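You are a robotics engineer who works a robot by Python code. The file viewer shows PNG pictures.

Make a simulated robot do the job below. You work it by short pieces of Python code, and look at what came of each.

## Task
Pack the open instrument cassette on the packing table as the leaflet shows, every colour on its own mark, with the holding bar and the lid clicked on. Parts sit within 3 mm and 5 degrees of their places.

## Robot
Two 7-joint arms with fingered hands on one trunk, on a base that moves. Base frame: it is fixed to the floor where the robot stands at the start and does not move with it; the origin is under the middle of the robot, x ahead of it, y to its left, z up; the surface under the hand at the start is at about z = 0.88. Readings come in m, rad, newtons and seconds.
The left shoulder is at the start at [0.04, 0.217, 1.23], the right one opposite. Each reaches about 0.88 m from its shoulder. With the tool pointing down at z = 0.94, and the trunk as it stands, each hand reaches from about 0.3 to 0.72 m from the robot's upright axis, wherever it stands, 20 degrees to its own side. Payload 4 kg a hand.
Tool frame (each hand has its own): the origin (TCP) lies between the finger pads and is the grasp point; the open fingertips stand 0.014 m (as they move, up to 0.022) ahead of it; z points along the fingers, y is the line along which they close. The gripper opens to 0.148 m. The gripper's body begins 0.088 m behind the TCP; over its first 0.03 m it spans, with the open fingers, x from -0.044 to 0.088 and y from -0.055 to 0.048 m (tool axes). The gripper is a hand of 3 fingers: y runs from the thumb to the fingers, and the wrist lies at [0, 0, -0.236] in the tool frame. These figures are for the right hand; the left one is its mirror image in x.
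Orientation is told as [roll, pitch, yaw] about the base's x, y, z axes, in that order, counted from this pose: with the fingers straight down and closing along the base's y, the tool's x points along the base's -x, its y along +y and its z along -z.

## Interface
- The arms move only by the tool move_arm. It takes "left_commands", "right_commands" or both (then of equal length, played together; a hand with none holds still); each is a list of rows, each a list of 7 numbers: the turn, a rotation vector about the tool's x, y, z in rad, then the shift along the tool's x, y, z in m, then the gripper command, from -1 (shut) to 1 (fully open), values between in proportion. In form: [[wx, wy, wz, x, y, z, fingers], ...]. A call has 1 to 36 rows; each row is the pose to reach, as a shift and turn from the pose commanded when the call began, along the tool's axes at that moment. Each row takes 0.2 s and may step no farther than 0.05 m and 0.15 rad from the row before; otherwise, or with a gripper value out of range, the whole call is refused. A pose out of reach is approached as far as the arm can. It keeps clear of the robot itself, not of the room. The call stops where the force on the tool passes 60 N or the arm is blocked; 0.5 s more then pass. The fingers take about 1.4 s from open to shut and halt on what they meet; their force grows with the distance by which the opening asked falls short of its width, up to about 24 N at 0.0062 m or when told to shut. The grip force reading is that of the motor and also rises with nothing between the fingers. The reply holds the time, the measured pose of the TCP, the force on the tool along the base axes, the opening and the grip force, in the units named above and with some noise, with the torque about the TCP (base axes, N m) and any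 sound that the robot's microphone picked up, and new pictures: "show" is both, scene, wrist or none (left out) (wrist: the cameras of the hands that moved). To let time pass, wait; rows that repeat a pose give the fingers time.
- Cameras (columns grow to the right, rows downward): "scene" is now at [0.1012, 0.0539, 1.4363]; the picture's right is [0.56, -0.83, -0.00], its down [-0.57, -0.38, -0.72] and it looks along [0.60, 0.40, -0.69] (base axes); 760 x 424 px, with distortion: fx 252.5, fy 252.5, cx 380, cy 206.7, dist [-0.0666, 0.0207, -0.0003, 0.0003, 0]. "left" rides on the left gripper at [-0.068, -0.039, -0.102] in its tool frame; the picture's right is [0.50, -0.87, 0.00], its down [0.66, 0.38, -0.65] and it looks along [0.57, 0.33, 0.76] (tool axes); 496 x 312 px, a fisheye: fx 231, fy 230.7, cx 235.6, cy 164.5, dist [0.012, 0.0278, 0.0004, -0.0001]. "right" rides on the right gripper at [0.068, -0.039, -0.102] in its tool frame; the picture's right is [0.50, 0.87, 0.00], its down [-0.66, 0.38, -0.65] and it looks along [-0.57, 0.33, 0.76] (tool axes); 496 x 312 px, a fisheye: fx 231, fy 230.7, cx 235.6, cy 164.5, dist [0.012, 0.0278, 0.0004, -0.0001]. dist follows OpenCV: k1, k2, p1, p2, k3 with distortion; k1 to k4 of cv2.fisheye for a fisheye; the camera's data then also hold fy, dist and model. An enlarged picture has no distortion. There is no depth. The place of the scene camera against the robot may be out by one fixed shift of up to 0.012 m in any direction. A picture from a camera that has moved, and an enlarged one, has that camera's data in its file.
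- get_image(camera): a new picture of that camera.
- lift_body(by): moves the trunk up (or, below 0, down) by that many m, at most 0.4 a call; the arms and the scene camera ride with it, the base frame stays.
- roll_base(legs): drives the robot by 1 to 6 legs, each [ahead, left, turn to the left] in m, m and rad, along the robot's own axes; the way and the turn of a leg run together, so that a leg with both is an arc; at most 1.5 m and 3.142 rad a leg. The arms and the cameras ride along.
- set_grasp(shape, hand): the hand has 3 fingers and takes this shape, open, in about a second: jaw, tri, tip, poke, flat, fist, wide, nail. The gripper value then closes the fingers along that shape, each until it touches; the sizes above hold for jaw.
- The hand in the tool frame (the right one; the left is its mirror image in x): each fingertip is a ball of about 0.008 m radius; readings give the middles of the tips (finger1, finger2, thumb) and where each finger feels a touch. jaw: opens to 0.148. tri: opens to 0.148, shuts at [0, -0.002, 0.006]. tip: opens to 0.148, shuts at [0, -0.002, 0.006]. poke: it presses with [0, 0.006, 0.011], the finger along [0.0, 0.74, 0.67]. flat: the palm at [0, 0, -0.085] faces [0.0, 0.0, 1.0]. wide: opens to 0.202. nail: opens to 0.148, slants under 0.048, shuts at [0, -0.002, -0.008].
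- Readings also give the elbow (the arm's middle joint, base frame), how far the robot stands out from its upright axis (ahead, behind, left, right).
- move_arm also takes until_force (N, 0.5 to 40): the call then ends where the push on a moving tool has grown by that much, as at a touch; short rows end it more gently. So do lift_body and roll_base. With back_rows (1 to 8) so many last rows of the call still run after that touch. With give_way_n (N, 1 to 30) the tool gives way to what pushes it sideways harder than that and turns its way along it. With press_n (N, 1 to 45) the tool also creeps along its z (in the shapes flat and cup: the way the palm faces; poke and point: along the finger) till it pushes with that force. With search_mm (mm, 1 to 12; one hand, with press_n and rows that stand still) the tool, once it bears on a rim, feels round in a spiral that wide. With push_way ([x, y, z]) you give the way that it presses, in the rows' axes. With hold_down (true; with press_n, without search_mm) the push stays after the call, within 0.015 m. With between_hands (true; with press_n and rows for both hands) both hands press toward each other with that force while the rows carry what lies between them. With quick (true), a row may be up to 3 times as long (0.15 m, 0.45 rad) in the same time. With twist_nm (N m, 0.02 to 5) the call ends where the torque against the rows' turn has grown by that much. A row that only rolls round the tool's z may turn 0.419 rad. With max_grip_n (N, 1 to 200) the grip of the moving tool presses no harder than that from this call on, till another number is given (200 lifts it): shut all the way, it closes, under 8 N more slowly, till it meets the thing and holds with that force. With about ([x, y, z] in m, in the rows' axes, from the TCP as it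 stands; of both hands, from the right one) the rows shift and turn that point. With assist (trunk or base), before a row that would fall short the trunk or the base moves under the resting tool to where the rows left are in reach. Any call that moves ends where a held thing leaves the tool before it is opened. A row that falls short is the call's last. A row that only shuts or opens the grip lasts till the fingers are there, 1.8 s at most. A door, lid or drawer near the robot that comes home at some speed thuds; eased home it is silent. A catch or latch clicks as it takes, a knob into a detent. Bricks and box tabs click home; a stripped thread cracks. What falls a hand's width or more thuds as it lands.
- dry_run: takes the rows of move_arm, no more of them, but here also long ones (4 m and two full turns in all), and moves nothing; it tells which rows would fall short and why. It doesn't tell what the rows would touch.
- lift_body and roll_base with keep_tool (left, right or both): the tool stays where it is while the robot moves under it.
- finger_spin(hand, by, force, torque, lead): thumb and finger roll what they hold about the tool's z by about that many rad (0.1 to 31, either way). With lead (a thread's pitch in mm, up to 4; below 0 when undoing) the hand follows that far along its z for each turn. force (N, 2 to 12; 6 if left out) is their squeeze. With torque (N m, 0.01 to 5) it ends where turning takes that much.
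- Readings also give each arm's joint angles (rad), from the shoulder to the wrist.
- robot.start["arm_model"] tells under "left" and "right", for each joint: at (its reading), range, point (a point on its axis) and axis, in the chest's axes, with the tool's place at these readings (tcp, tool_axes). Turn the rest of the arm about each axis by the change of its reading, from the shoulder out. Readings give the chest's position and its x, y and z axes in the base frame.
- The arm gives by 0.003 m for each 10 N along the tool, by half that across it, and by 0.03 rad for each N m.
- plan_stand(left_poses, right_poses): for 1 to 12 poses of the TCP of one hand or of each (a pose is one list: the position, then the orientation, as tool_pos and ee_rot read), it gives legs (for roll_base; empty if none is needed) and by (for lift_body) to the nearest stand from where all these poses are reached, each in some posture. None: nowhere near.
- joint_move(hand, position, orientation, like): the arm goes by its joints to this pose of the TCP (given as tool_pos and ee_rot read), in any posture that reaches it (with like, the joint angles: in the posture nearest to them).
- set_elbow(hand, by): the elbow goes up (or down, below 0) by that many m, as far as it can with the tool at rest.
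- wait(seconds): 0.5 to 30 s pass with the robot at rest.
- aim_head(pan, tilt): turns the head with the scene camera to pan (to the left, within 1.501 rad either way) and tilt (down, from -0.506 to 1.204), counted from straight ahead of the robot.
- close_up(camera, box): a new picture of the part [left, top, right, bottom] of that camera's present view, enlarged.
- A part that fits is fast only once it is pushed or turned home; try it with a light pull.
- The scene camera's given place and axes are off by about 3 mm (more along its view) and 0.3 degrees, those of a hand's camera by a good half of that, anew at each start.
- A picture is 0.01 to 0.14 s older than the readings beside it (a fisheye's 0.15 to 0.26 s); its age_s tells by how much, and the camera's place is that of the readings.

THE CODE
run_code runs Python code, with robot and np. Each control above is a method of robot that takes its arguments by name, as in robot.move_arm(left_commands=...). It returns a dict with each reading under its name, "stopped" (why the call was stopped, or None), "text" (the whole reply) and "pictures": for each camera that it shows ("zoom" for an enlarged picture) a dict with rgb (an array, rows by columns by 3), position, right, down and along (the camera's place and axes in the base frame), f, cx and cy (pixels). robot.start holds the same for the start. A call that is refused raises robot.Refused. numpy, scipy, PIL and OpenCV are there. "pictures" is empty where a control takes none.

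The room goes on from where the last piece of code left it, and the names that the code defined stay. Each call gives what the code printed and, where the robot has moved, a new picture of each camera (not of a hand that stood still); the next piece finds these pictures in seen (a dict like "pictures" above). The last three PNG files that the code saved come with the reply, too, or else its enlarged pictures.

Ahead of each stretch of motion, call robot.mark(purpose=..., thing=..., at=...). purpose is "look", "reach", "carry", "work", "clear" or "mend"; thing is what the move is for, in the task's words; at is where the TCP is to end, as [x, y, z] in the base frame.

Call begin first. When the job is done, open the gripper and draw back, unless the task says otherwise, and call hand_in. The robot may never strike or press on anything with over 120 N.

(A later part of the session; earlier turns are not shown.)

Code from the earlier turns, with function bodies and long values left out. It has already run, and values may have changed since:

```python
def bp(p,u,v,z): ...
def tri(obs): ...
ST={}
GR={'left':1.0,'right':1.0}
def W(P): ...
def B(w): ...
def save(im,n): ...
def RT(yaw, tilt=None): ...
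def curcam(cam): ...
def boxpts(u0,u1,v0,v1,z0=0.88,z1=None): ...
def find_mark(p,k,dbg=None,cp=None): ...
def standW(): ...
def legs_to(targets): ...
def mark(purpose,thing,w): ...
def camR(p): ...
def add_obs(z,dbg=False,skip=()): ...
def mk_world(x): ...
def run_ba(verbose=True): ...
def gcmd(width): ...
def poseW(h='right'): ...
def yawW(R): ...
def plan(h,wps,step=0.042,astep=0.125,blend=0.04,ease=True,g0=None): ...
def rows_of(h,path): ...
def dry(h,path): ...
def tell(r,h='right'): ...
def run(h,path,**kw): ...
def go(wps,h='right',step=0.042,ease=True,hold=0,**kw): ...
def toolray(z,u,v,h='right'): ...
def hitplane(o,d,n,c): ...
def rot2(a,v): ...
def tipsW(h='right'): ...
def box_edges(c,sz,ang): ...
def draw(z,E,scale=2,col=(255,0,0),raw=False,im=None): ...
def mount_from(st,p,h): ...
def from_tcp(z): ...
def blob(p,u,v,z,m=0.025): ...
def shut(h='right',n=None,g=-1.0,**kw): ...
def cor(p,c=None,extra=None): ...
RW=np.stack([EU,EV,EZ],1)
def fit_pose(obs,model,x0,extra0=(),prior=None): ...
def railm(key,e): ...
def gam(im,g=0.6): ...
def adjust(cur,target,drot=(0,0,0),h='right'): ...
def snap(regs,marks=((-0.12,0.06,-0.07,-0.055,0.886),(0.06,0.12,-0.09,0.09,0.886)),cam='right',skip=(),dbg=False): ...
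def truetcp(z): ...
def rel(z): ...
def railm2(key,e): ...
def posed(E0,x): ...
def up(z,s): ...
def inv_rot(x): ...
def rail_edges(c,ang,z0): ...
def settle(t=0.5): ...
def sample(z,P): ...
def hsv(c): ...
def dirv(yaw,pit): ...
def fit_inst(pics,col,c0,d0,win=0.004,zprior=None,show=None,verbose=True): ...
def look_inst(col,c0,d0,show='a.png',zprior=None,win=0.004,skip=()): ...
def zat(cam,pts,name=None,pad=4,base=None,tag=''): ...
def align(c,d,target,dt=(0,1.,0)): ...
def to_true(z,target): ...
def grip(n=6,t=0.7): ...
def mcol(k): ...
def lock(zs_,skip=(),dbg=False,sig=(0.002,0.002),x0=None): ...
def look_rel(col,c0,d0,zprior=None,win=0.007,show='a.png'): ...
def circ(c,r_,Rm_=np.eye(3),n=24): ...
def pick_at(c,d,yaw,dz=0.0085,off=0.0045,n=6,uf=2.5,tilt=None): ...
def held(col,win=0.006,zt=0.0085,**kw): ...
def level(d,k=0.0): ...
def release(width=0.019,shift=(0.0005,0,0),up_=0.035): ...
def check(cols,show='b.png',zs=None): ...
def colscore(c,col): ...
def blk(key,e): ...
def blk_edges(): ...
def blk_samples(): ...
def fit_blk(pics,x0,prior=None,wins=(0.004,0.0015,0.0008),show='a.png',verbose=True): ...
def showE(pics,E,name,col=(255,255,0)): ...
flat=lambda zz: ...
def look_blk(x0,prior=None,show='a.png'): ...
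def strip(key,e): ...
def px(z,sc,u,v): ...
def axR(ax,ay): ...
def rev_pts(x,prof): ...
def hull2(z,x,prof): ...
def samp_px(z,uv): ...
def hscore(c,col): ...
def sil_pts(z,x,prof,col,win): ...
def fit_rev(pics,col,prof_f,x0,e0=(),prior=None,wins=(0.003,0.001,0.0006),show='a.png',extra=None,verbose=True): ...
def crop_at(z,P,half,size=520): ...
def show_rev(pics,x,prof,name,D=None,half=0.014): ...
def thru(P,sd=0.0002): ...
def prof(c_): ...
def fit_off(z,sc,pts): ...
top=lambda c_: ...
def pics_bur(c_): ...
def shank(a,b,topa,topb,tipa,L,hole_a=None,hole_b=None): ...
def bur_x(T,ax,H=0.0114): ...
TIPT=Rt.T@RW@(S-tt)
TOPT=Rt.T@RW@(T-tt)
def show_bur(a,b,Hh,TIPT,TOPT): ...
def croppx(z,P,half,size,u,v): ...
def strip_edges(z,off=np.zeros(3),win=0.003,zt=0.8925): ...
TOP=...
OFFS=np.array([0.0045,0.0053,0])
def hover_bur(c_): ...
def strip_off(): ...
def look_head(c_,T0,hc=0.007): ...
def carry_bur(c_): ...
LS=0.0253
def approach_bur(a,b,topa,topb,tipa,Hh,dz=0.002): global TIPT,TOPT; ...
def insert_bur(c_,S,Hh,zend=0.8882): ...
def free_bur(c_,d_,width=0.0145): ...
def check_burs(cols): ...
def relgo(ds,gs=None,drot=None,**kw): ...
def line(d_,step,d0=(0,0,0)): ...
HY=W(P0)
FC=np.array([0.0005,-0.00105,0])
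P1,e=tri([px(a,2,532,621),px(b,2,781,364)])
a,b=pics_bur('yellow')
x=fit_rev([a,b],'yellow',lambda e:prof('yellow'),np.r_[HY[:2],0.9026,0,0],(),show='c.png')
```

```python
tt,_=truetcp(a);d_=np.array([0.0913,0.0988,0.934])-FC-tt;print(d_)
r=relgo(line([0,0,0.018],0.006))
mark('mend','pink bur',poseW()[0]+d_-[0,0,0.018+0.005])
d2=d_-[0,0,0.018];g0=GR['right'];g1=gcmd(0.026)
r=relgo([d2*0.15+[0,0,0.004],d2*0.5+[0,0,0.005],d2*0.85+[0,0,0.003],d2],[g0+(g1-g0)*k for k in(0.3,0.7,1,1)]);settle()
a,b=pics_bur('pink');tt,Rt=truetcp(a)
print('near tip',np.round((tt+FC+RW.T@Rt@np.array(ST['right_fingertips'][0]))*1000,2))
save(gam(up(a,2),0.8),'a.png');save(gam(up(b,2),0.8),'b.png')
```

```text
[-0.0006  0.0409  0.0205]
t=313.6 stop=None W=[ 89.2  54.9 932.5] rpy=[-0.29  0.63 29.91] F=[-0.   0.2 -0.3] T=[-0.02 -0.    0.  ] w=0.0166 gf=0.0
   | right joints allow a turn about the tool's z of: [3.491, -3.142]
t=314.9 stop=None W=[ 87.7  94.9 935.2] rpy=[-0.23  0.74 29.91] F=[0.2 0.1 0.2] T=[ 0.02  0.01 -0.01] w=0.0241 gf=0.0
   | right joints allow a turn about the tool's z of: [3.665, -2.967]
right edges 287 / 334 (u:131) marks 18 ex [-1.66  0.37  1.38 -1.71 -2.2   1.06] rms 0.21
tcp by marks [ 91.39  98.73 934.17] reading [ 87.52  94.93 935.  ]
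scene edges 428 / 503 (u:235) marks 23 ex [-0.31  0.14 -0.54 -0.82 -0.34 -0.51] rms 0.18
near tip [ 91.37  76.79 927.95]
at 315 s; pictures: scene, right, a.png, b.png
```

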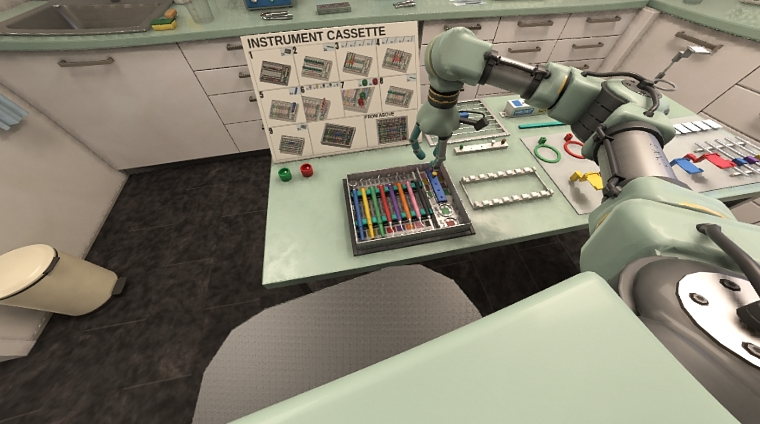

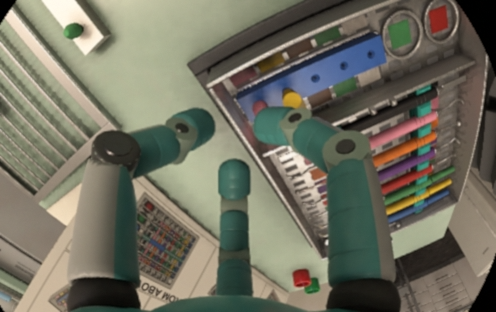

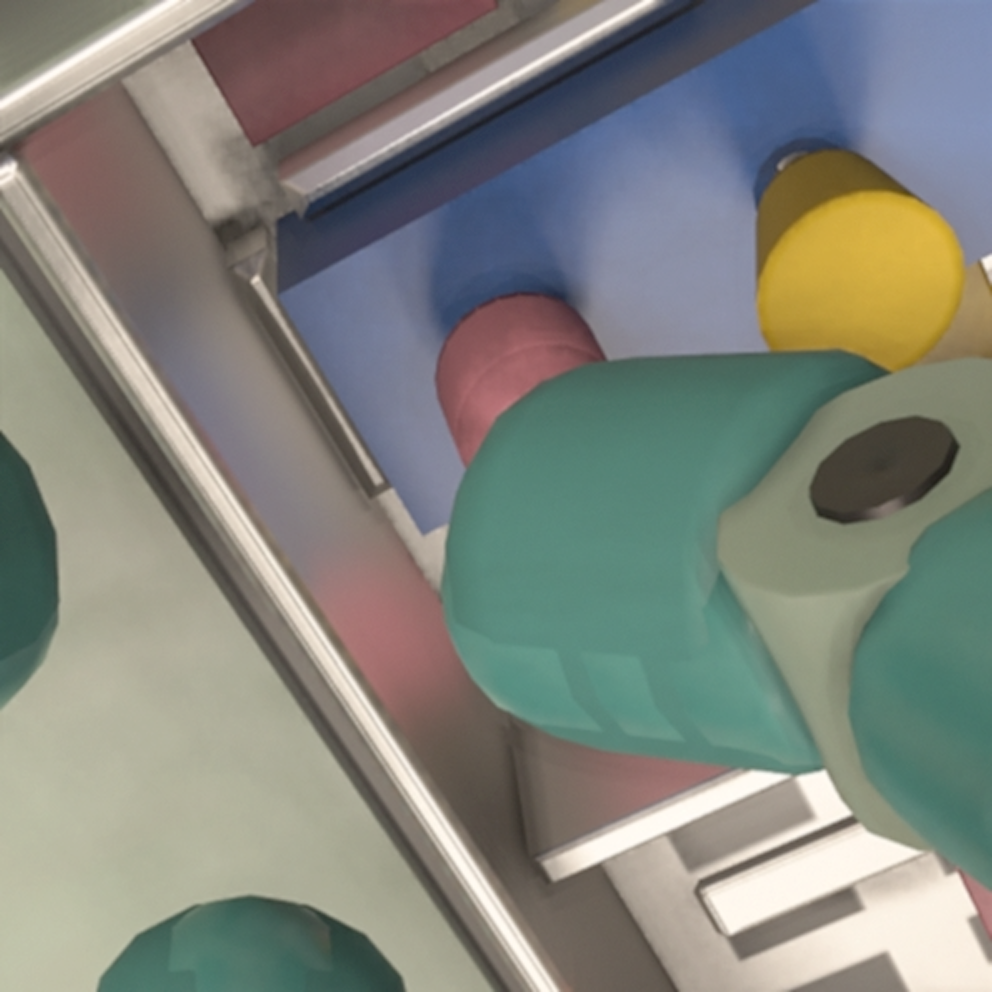

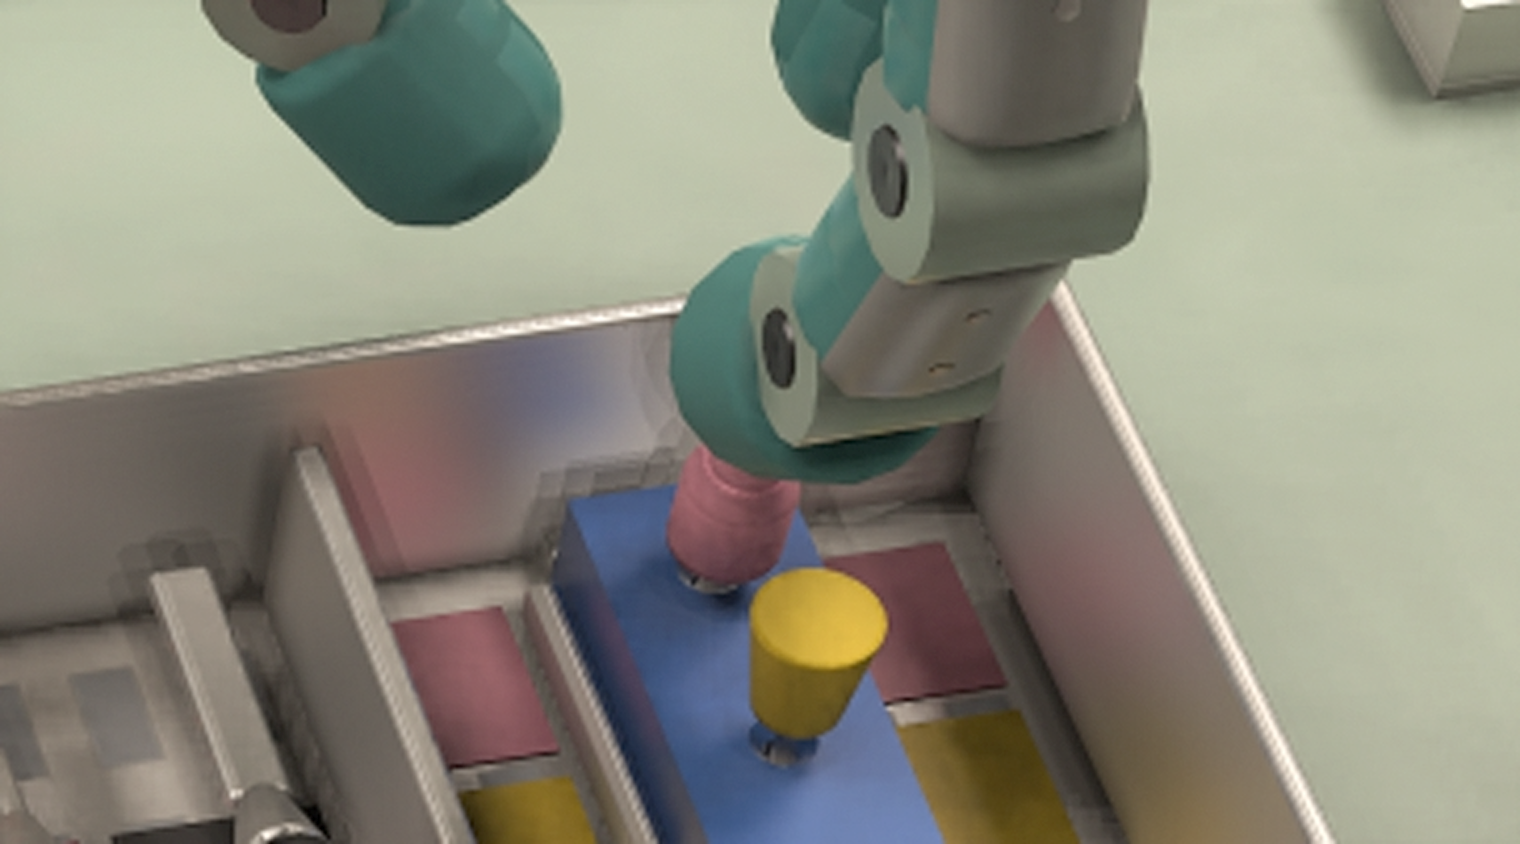

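```python
r=relgo([[0,0.0007,-0.003]]+line([0,0.0007,-0.008],0.0008,[0,0.0007,-0.003]),until_force=1.2);r=settle();tell(r)
a,b=pics_bur('pink')
HK=np.array([0.09135,0.07965,0.8981])
def lean_of(c_,a,b,H,show='c.png',x0=None):
    x=fit_rev([a,b],c_,lambda e:prof(c_),np.r_[H[:2],0.9029,0,0] if x0 is None else x0,(),extra=thru(H-[0,0,0.0055],0.0002),prior=lambda x:[(x[2]-0.9029)/0.0003],show=show)
    print('   top minus hole',np.round((x[:3]+axR(x[3],x[4])[:,2]*0.0114-H)*1000,2));return x
x=lean_of('pink',a,b,HK)
```

```text
t=317.8 stop=stopped in row 8 (right hand): the force on the tool changed by as much as was asked; the commanded pose now lies on the row's line, as far along as the tool got W=[ 88.6  97.5 927.6] rpy=[-0.29  0.63 29.91] F=[-0.1 -0.5  1.1] T=[0.02 0.03 0.  ] w=0.0243 gf=0.1
   | right_touch: [[0.0152, 0.0118, 0.0152], -, -]
   | right joints allow a turn about the tool's z of: [3.665, -2.967]
   | stopped in row 8 (right hand): the force on the tool changed by as much as was asked; the commanded pose now lies on the row's line, as far along as the tool got
t=318.3 stop=None W=[ 88.7  97.5 927.6] rpy=[-0.29  0.63 29.91] F=[0.7 0.3 0.2] T=[-0.02 -0.04 -0.02] w=0.0248 gf=0.0
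   | right_mean force: [0.11, 0.16, 0.33]
   | right_touch: [[0.0158, 0.0117, 0.0146], -, -]
right edges 258 / 300 (u:108) marks 18 ex [-0.52  0.64  0.08 -0.53 -1.72  0.49] rms 0.20
tcp by marks [ 90.97 100.01 926.39] reading [ 88.73  97.5  927.6 ]
scene edges 422 / 485 (u:228) marks 23 ex [-0.3   0.38 -0.64 -0.53 -0.36 -0.37] rms 0.17
pink base [ 91.73  78.87 903.01] lean(u,v) [ 1.9 -4.3] e [] sd [0.06 0.06 0.12] [1.  0.9] n [25, 31] med 0.29
   top minus hole [ 0.77 -1.63 16.27]
at 318 s; pictures: scene, right, c.png
```

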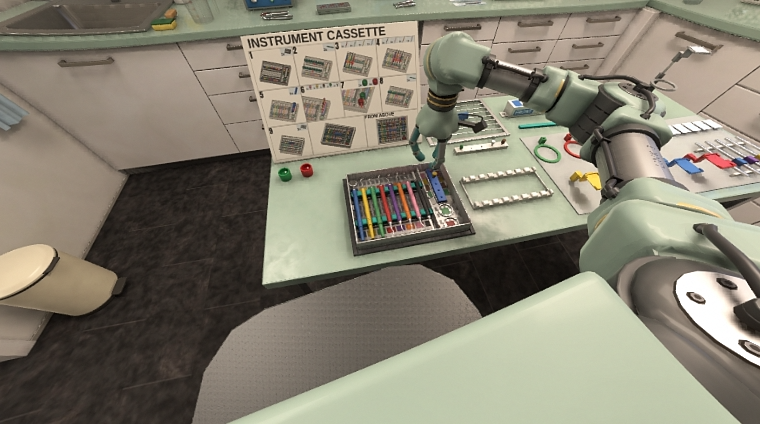

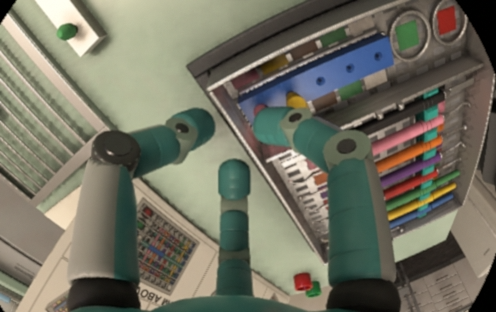

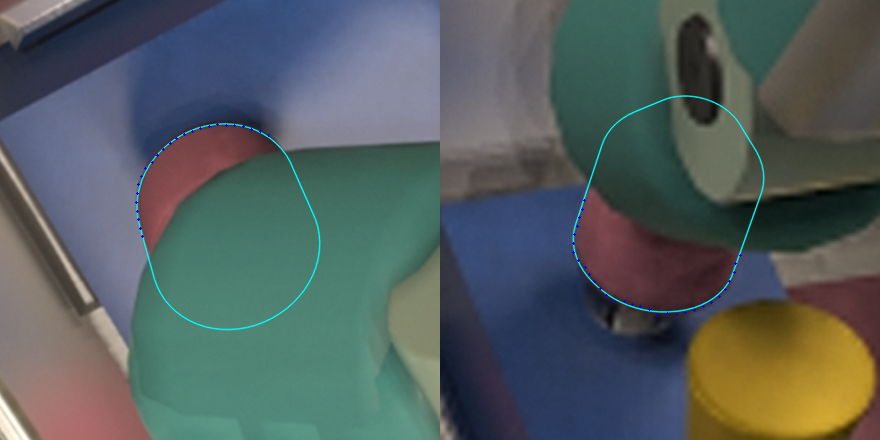

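```python
r=relgo([[-0.0001,0.0005,-0.0003],[-0.0003,0.0016,-0.0003],[-0.0005,0.0027,-0.0003],[-0.0005,0.0027,-0.0003]]);r=settle();tell(r)
a,b=pics_bur('pink');x=lean_of('pink',a,b,HK)
```

```text
t=319.2 stop=None W=[ 87.   99.2 927.4] rpy=[-0.29  0.63 29.91] F=[-0.2  0.7 -0.1] T=[ 0.    0.01 -0.02] w=0.0249 gf=0.0
   | right_touch: [[0.019, 0.0069, 0.015], -, -]
   | right joints allow a turn about the tool's z of: [3.665, -2.967]
t=319.8 stop=None W=[ 86.9  99.2 927.4] rpy=[-0.29  0.63 29.91] F=[-0.4  0.2  1.6] T=[-0.03 -0.02 -0.01] w=0.0250 gf=0.1
   | right_mean force: [0.14, 0.13, 0.54]
   | right_touch: [[0.0203, 0.0067, 0.0153], -, -]
right edges 263 / 303 (u:110) marks 19 ex [-1.2  -0.76 -0.39 -0.53 -0.21  0.08] rms 0.19
tcp by marks [ 89.97 102.2  926.42] reading [ 86.92  99.24 927.4 ]
scene edges 434 / 496 (u:241) marks 23 ex [-0.25  0.3  -0.65 -0.54 -0.41 -0.39] rms 0.17
pink base [ 91.09  79.63 903.11] lean(u,v) [-1.2 -0.1] e [] sd [0.07 0.07 0.13] [0.9 0.9] n [27, 31] med 0.32
   top minus hole [-0.5  -0.05 16.41]
at 320 s; pictures: scene, c.png
```

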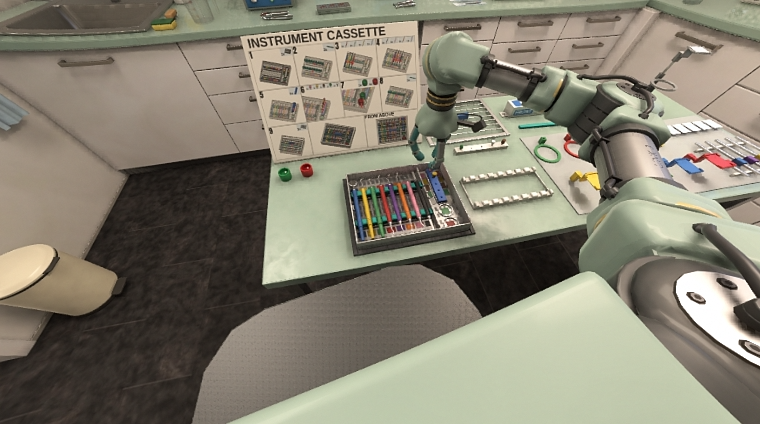

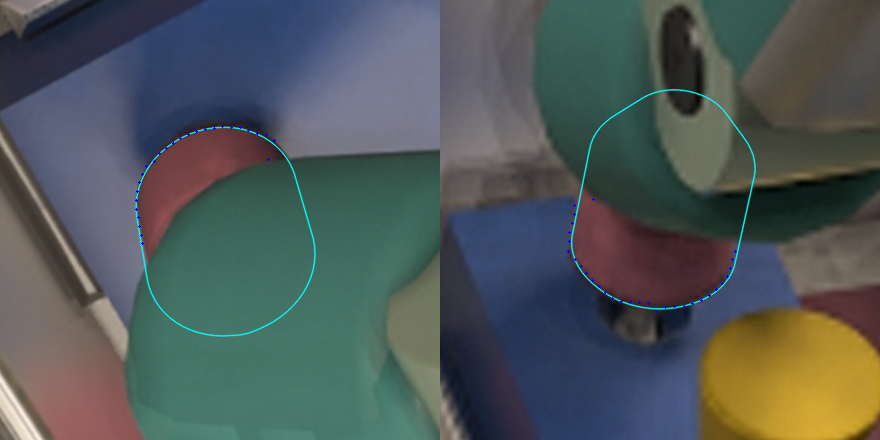

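```python
r=relgo([[0.0002,0.0006,0],[0.0004,0.0012,0],[0.0004,0.0012,0]]);settle()
a,b=pics_bur('pink');x=lean_of('pink',a,b,HK,show=None)
mark('clear','pink bur',poseW()[0]+[0,0,0.02])
r=relgo([[0,0,0.0015],[0,0,0.005],[0,0,0.012],[0.006,0.004,0.022]]);settle()
a,b=pics_bur('pink');x=lean_of('pink',a,b,HK);x=lean_of('yellow',a,b,np.array([0.0913,0.05865,0.8981]),show=None)
save(gam(up(b,2),0.8),'b.png')
```

```text
t=320.8 stop=None W=[ 87.  100.9 927.6] rpy=[-0.29  0.63 29.91] F=[-0.  -0.1  0.4] T=[0.03 0.03 0.03] w=0.0249 gf=0.0
   | right joints allow a turn about the tool's z of: [3.665, -2.967]
right edges 264 / 291 (u:114) marks 19 ex [-0.65 -0.95 -0.84  0.05 -2.37  1.13] rms 0.18
tcp by marks [ 89.65 104.45 927.21] reading [ 86.98 100.98 927.8 ]
scene edges 430 / 495 (u:238) marks 23 ex [-0.21  0.3  -0.62 -0.54 -0.48 -0.38] rms 0.17
pink base [ 90.44  79.99 902.93] lean(u,v) [-5.   1.6] e [] sd [0.06 0.06 0.12] [1.  0.9] n [27, 38] med 0.34
   top minus hole [-1.9   0.66 16.18]
t=322.5 stop=None W=[ 93.9 105.6 949.6] rpy=[-0.    0.4  29.97] F=[-0.4 -0.7  0.3] T=[0.02 0.01 0.03] w=0.0249 gf=0.2
   | right joints allow a turn about the tool's z of: [3.84, -2.967]
right edges 311 / 343 (u:139) marks 18 ex [-2.11 -0.59  1.3  -0.06 -0.37 -0.25] rms 0.16
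tcp by marks [ 96.2  108.46 948.84] reading [ 93.81 105.55 949.4 ]
scene edges 431 / 516 (u:240) marks 23 ex [-0.16 -0.11 -0.55 -1.35 -0.59 -0.61] rms 0.18
pink base [ 90.39  80.1  902.74] lean(u,v) [-4.1  1.2] e [] sd [0.08 0.06 0.1 ] [0.7 1. ] n [47, 64] med 0.33
   top minus hole [-1.78  0.68 16.01]
yellow base [ 91.32  58.32 903.02] lean(u,v) [-0.  -0.1] e [] sd [0.06 0.07 0.09] [0.5 0.5] n [50, 70] med 0.35
   top minus hole [ 0.01 -0.34 16.32]
at 323 s; pictures: scene, right, c.png, b.png
```

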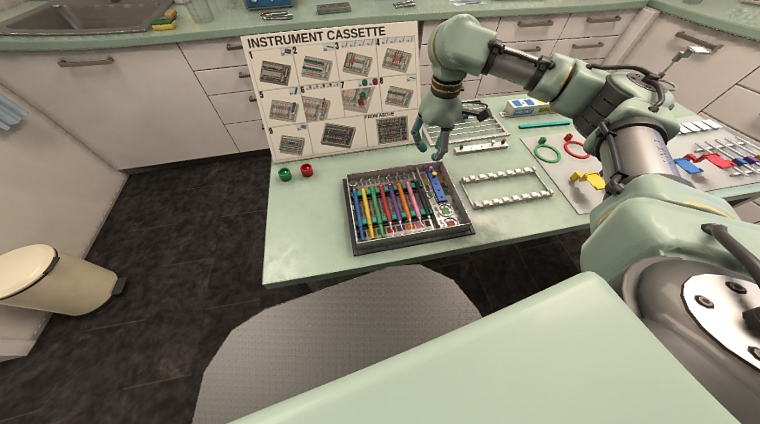

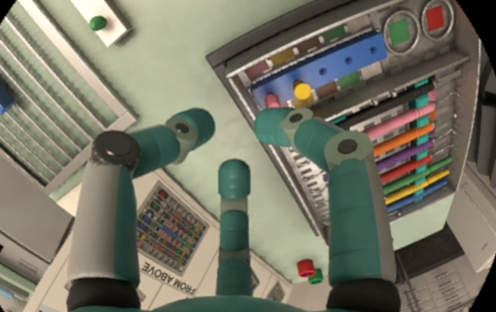

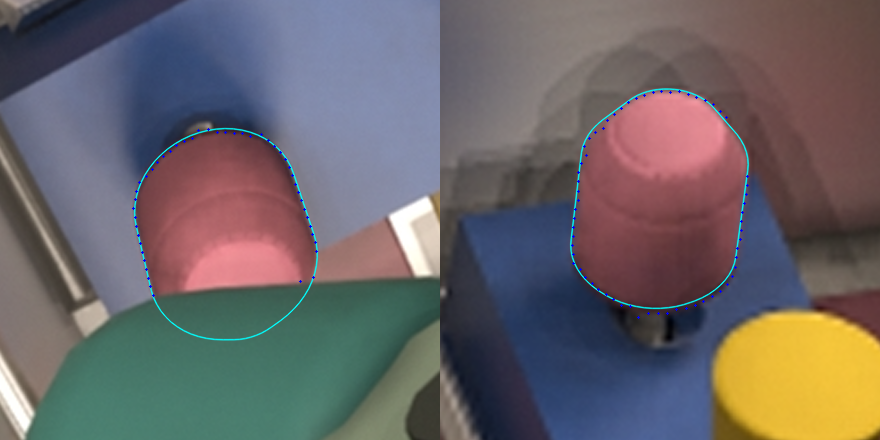

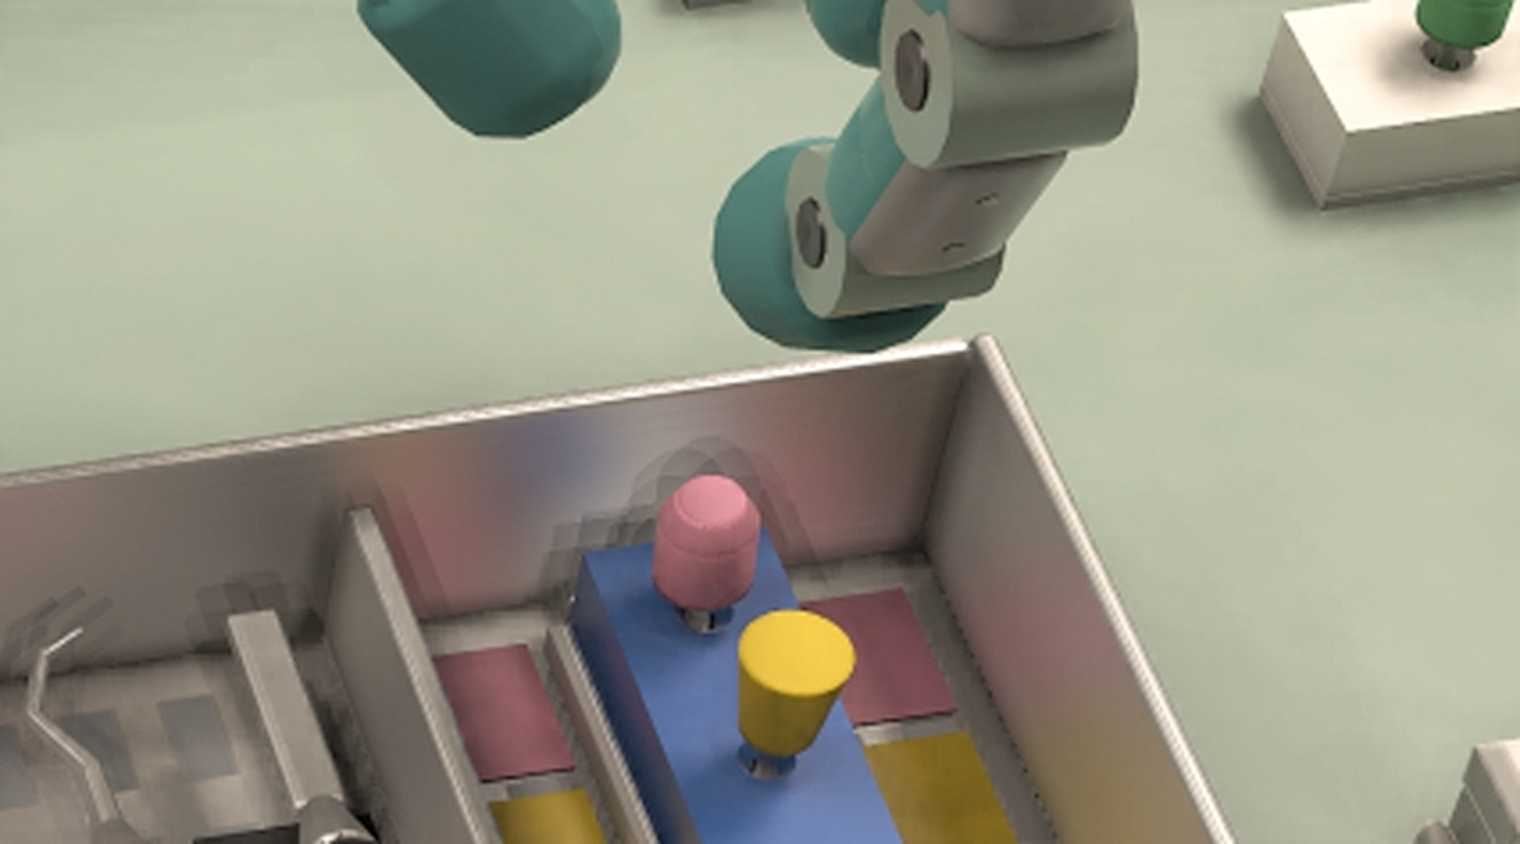

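```python
HSU={'green':0.2034,'pink':0.2357,'yellow':0.2679,'white':0.3001,'brown':0.3323}
def hover_bur(c_):
    t=TOP[c_]-OFFS;t[2]=0.932
    mark('reach',c_+' bur',np.r_[t[:2],0.910]);w,R=poseW()
    r=go([(np.r_[w[:2]*0.8+t[:2]*0.2,max(w[2],0.95)],RT(30),gcmd(0.02)),(t+[-0.012,-0.008,0.016],RT(30),None),(t,RT(30),None,0.016)]);settle()
def off_axis(c_,zt):
    off=strip_off();d_=np.array([HSU[c_],0.1510,zt])-FC-(poseW()[0]+off);print('to go',np.round(d_*1000,2));return d_,off
hover_bur('brown')
d_,off=off_axis('brown',0.9102)
C,a=look_head('brown',TOP['brown']-off)
```

```text
t=326.1 stop=None W=[326.9 143.8 933.8] rpy=[-0.17  0.17 29.91] F=[ 0.4 -0.   0.4] T=[-0.02 -0.03 -0.04] w=0.0205 gf=0.0
   | right joints allow a turn about the tool's z of: [4.363, -1.92]
true-reading [ 4.3   3.68 -1.81] n ends 6 17 n 105 med 0.18
to go [  0.47   4.58 -21.89]
true-reading [ 4.29  3.68 -1.83] n ends 6 17 n 105 med 0.18
brown base [327.68 146.39 898.93] lean(u,v) [-2.1 -1.2] e [] sd [0.1  0.08 0.1 ] [0.6 0.8] n [70] med 0.11
grip point [327.43 146.25 905.92] true [331.72 149.93 904.1 ] tcp [327.03 143.8  933.9 ]
at 327 s; pictures: scene, right, a.png
```

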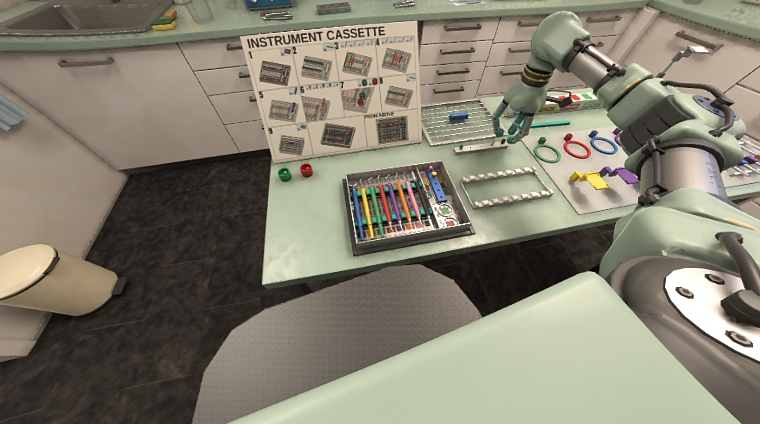

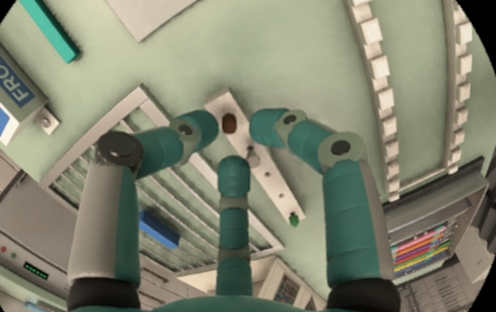

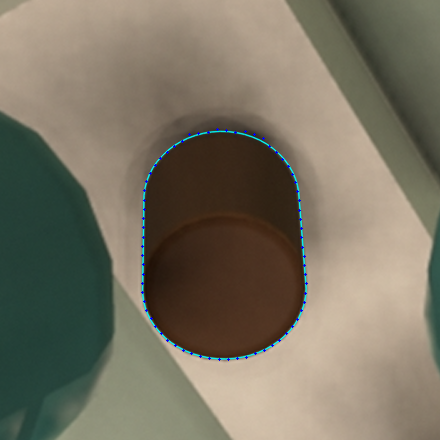

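```python
def descend(d_):
    dxy=np.r_[d_[:2],0];m=dxy+[0,0,-0.007]
    r=relgo([dxy*0.6+[0,0,-0.003],m]+line(d_,0.004,m),until_force=2.5);settle()
descend(d_-[0.0002,0.0004,0])
d_,off=off_axis('brown',0.9102)
```

```text
t=328.3 stop=None W=[328.8 148.2 910.5] rpy=[-0.17  0.17 29.91] F=[ 0.4 -0.1 -0.1] T=[ 0.02  0.   -0.03] w=0.0205 gf=0.0
   | right joints allow a turn about the tool's z of: [4.363, -1.92]
true-reading [ 3.78  4.34 -1.47] n ends 6 10 n 98 med 0.16
to go [-0.63 -0.52  1.27]
at 329 s; pictures: scene, right, 1067_zoom.png
```

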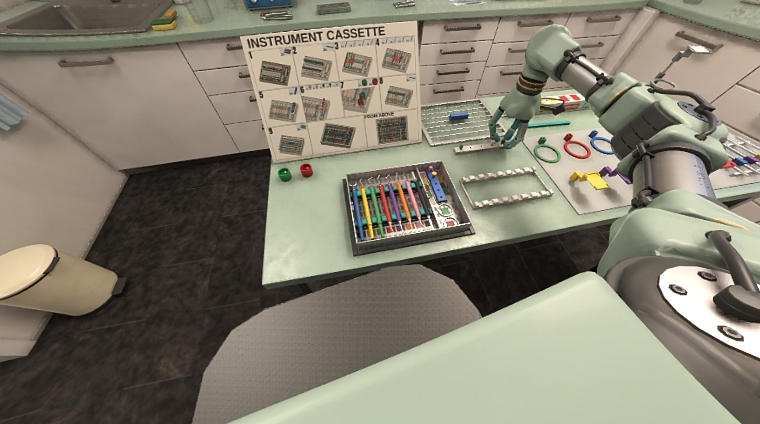

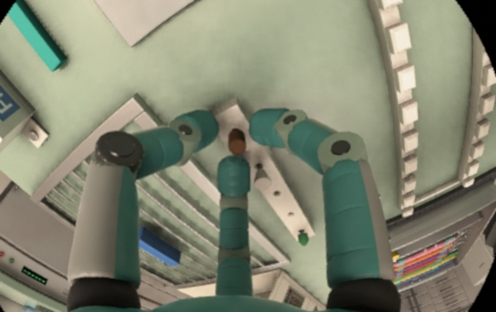

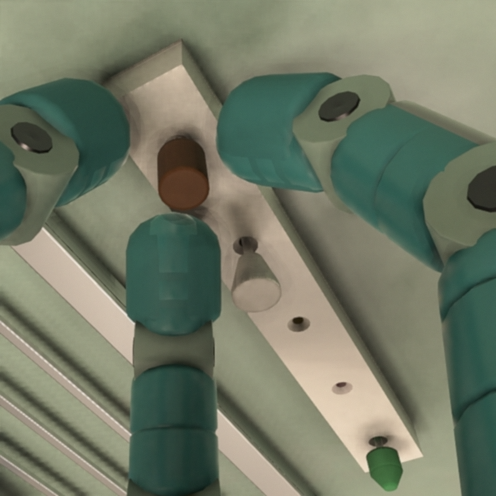

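```python
r=relgo([d_*[1,1,0.7]])
r=grip(3.5)
if ST['right_width']>0.004 and ST['right_finger_force']>2: a,b=carry_bur('brown')
```

```text
t=329.2 stop=None W=[326.7 146.5 911.8] rpy=[-0.17  0.17 29.91] F=[-0.5 -0.9 -0.4] T=[0.03 0.02 0.01] w=0.0205 gf=0.1
   | right joints allow a turn about the tool's z of: [4.363, -1.92]
t=331.1 stop=None W=[326.5 146.4 911.7] rpy=[-0.17  0.17 29.91] F=[-0.7 -0.2  1.1] T=[ 0.01 -0.01  0.  ] w=0.0071 gf=3.6
   | right_mean force: [0.51, 0.17, 0.33]
   | right_touch: [[0.0035, 0.0018, 0.0056], [-0.0033, 0.0024, 0.0055], [-0.0007, -0.0062, 0.0054]]
   tips [[0.0096, 0.0046, 0.0056], [-0.0102, 0.005, 0.0056], [0.0, -0.0118, 0.0047]]
t=335.5 stop=None W=[ 87.9  34.3 934. ] rpy=[ 0.06 -0.17 29.85] F=[-0.5  0.9  0.9] T=[ 0.    0.01 -0.01] w=0.0072 gf=3.5
   | right_touch: [[0.0031, 0.0013, 0.0057], [-0.0049, 0.0018, 0.006], [-0.0005, -0.0058, 0.006]]
   | right joints allow a turn about the tool's z of: [3.491, -3.142]
right edges 389 / 460 (u:175) marks 19 ex [-0.75 -1.24 -0.1  -0.93 -0.22  0.19] rms 0.16
tcp by marks [ 90.97  38.12 933.15] reading [ 88.09  33.96 933.8 ]
scene edges 400 / 457 (u:222) marks 22 ex [-0.46  0.14 -0.79 -0.79 -0.07 -0.22] rms 0.16
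at 336 s; pictures: scene, right, a.png, b.png
```

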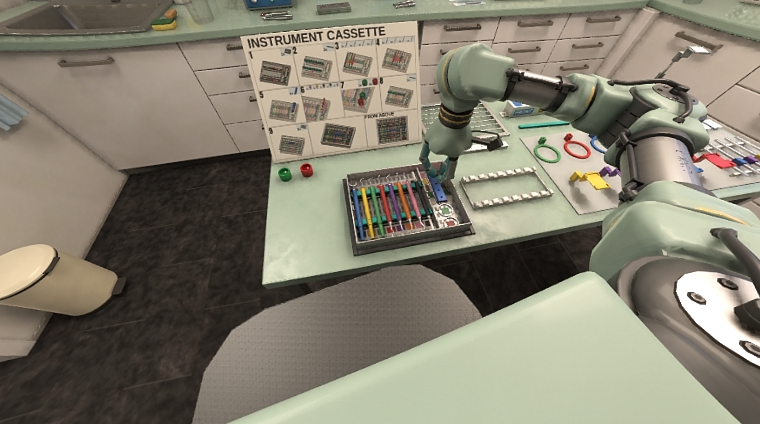

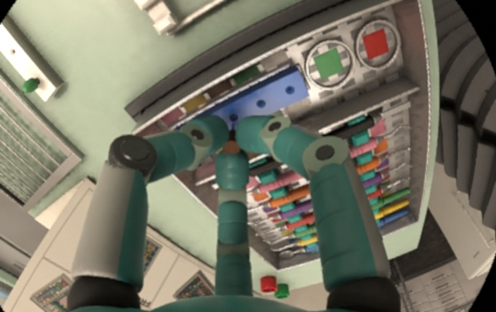

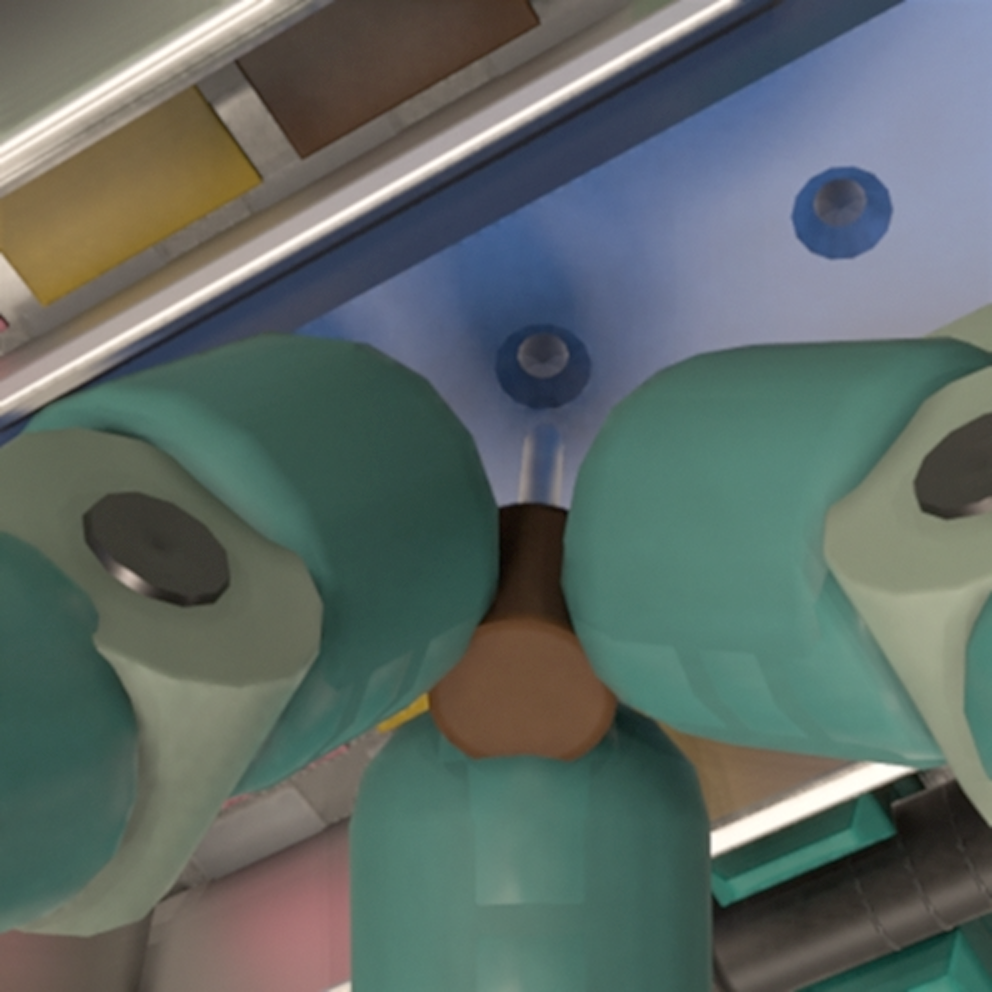

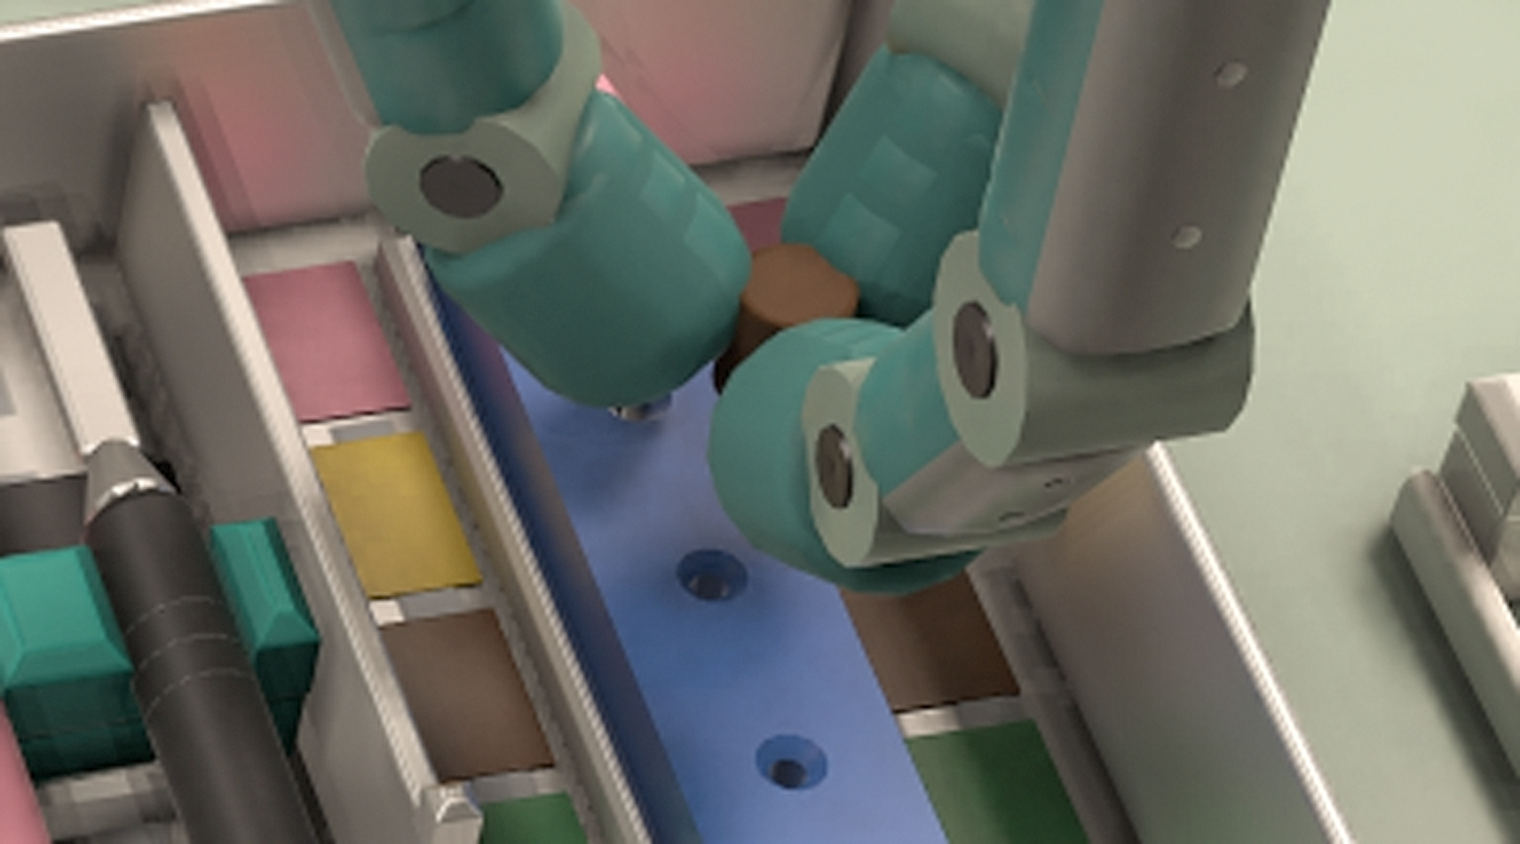

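```python
P,e=tri([px(a,2,543.5,366),px(b,2,712,575)]);Hh=W(P);print('hole',np.round(Hh*1000,2),e)
approach_bur(a,b,(523.5,694),(799.5,287),(543.5,438),Hh)
a,b=pics_bur('brown');S,T=show_bur(a,b,Hh,TIPT,TOPT);print('lean',np.degrees((T-S)[:2]/LS))
```

```text
hole [ 91.27  37.5  898.33] [0.0001, 0.0001]
top [ 92.15  37.91 933.7 ] [0.0001, 0.0001] L 0.0253 tip [ 91.88  37.1  908.41] lean [0.6 1.8]
t=337.3 stop=None W=[ 88.5  34.3 926.1] rpy=[-1.09 -1.38 29.91] F=[-0.4  0.6 -0.3] T=[-0.04  0.01  0.03] w=0.0079 gf=3.7
   | right_touch: [[0.005, 0.0025, 0.006], [-0.0044, 0.002, 0.0062], [0.0003, -0.0062, 0.0059]]
   | right joints allow a turn about the tool's z of: [3.491, -3.142]
right edges 395 / 477 (u:178) marks 21 ex [-0.7  -0.31 -0.16  0.17 -0.58  0.21] rms 0.18
tcp by marks [ 91.12  38.17 925.47] reading [ 88.61  34.34 926.1 ]
scene edges 401 / 453 (u:218) marks 22 ex [-0.5   0.06 -0.75 -0.85 -0.01 -0.11] rms 0.16
tip [ 92.18  37.82 900.72] minus hole [0.9  0.31 2.38]
lean [0.2721 0.2831]
at 338 s; pictures: scene, right, a.png
```

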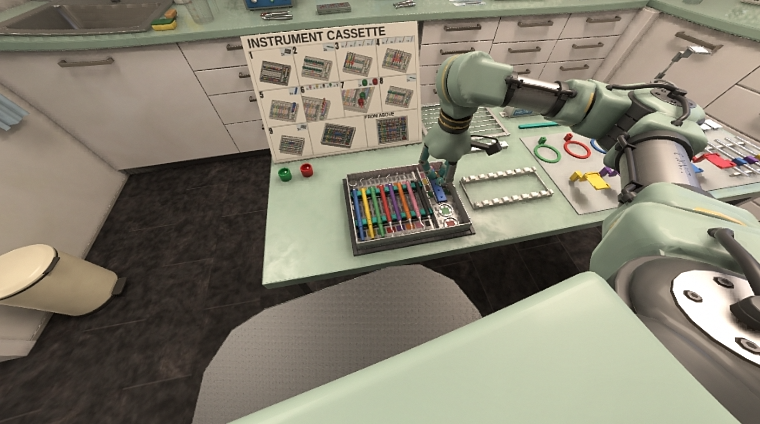

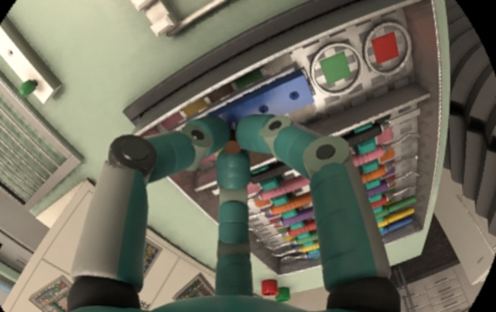

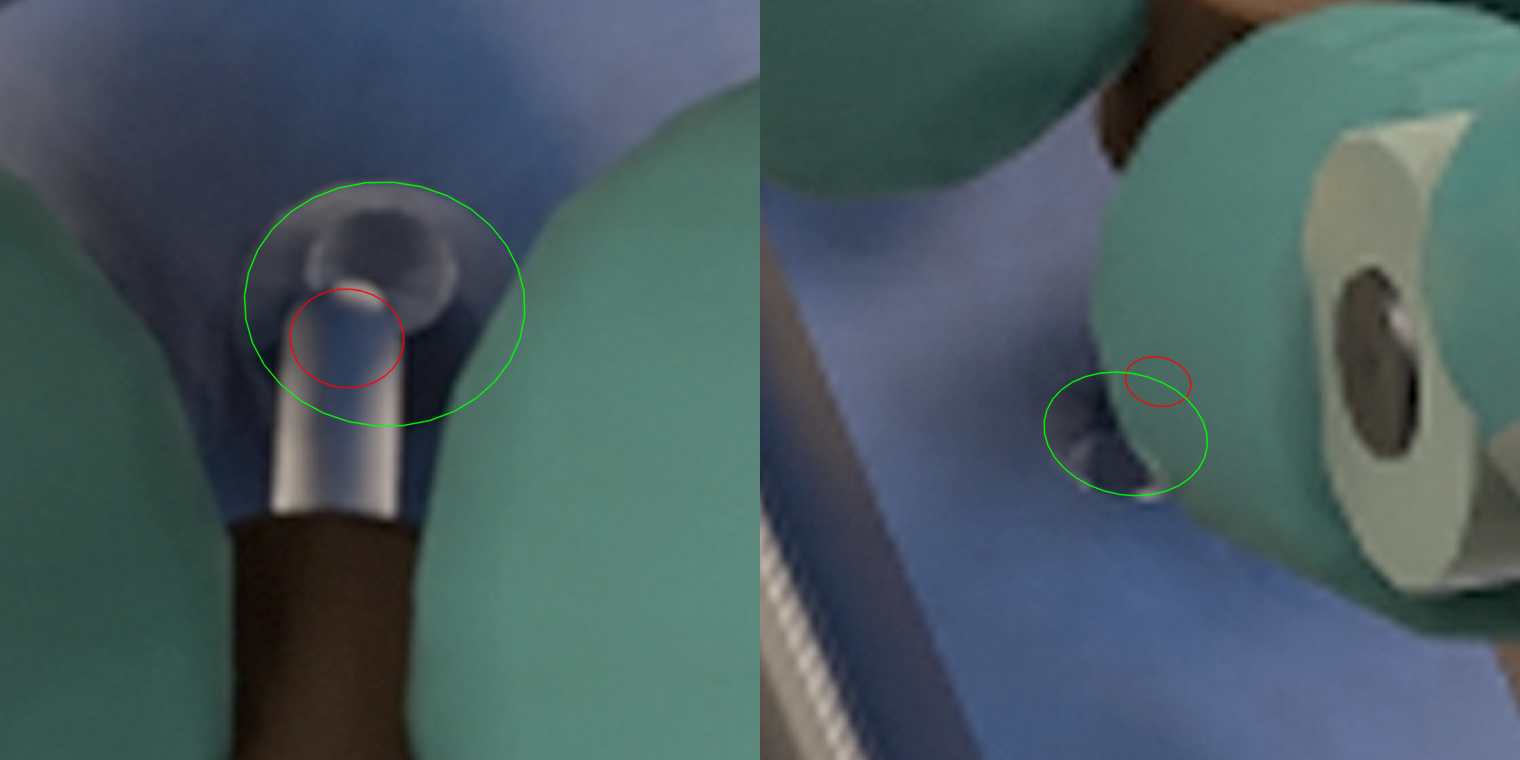

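```python
def insert_bur(c_,S,Hh,zend=0.8882,bias=(0,0.0002)):
    d_=np.r_[(Hh-S)[:2]+bias,0];m=d_+[0,0,-0.001]
    r=relgo([d_*0.7+[0,0,-0.0005],m]+line(d_+[0,0,zend-S[2]],0.002,m),until_force=1.6);r=settle();tell(r)
    a,b=pics_bur(c_);S,T=show_bur(a,b,Hh,TIPT,TOPT);print('top',np.round(T*1000,2),'minus hole',np.round((T-Hh)*1000,2));return a,b,S,T
a,b,S,T=insert_bur('brown',S,Hh)
```

```text
t=340.4 stop=stopped in row 8 (right hand): the force on the tool changed by as much as was asked; the commanded pose now lies on the row's line, as far along as the tool got W=[ 87.9  34.5 913.8] rpy=[-1.09 -1.38 29.91] F=[-0.5 -0.2  0.2] T=[0.03 0.02 0.  ] w=0.0081 gf=3.7
   | right_touch: [[0.0042, 0.0018, 0.0058], [-0.0041, 0.0023, 0.0055], [0.0008, -0.0056, 0.0053]]
   | right joints allow a turn about the tool's z of: [3.491, -3.142]
   | stopped in row 8 (right hand): the force on the tool changed by as much as was asked; the commanded pose now lies on the row's line, as far along as the tool got
t=340.9 stop=None W=[ 88.   34.5 913.6] rpy=[-1.09 -1.38 29.91] F=[-0.  -0.1  1. ] T=[-0.03  0.01  0.02] w=0.0085 gf=3.7
   | right_mean force: [-0.39, 0.29, 0.84]
   | right_touch: [[0.0034, 0.0023, 0.0058], [-0.0044, 0.0019, 0.0049], [0.0006, -0.005, 0.0054]]
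right edges 362 / 447 (u:162) marks 22 ex [-1.93  0.38 -0.66 -0.38 -1.63 -0.58] rms 0.18
tcp by marks [ 90.04  38.4  913.44] reading [ 88.03  34.49 913.6 ]
scene edges 360 / 420 (u:202) marks 21 ex [-0.3  -0.08 -0.91 -1.16 -0.32  0.11] rms 0.15
tip [ 91.11  38.07 888.68] minus hole [-0.16  0.57 -9.65]
top [ 91.21  38.18 913.98] minus hole [-0.06  0.68 15.65]
at 341 s; pictures: scene, right, a.png
```

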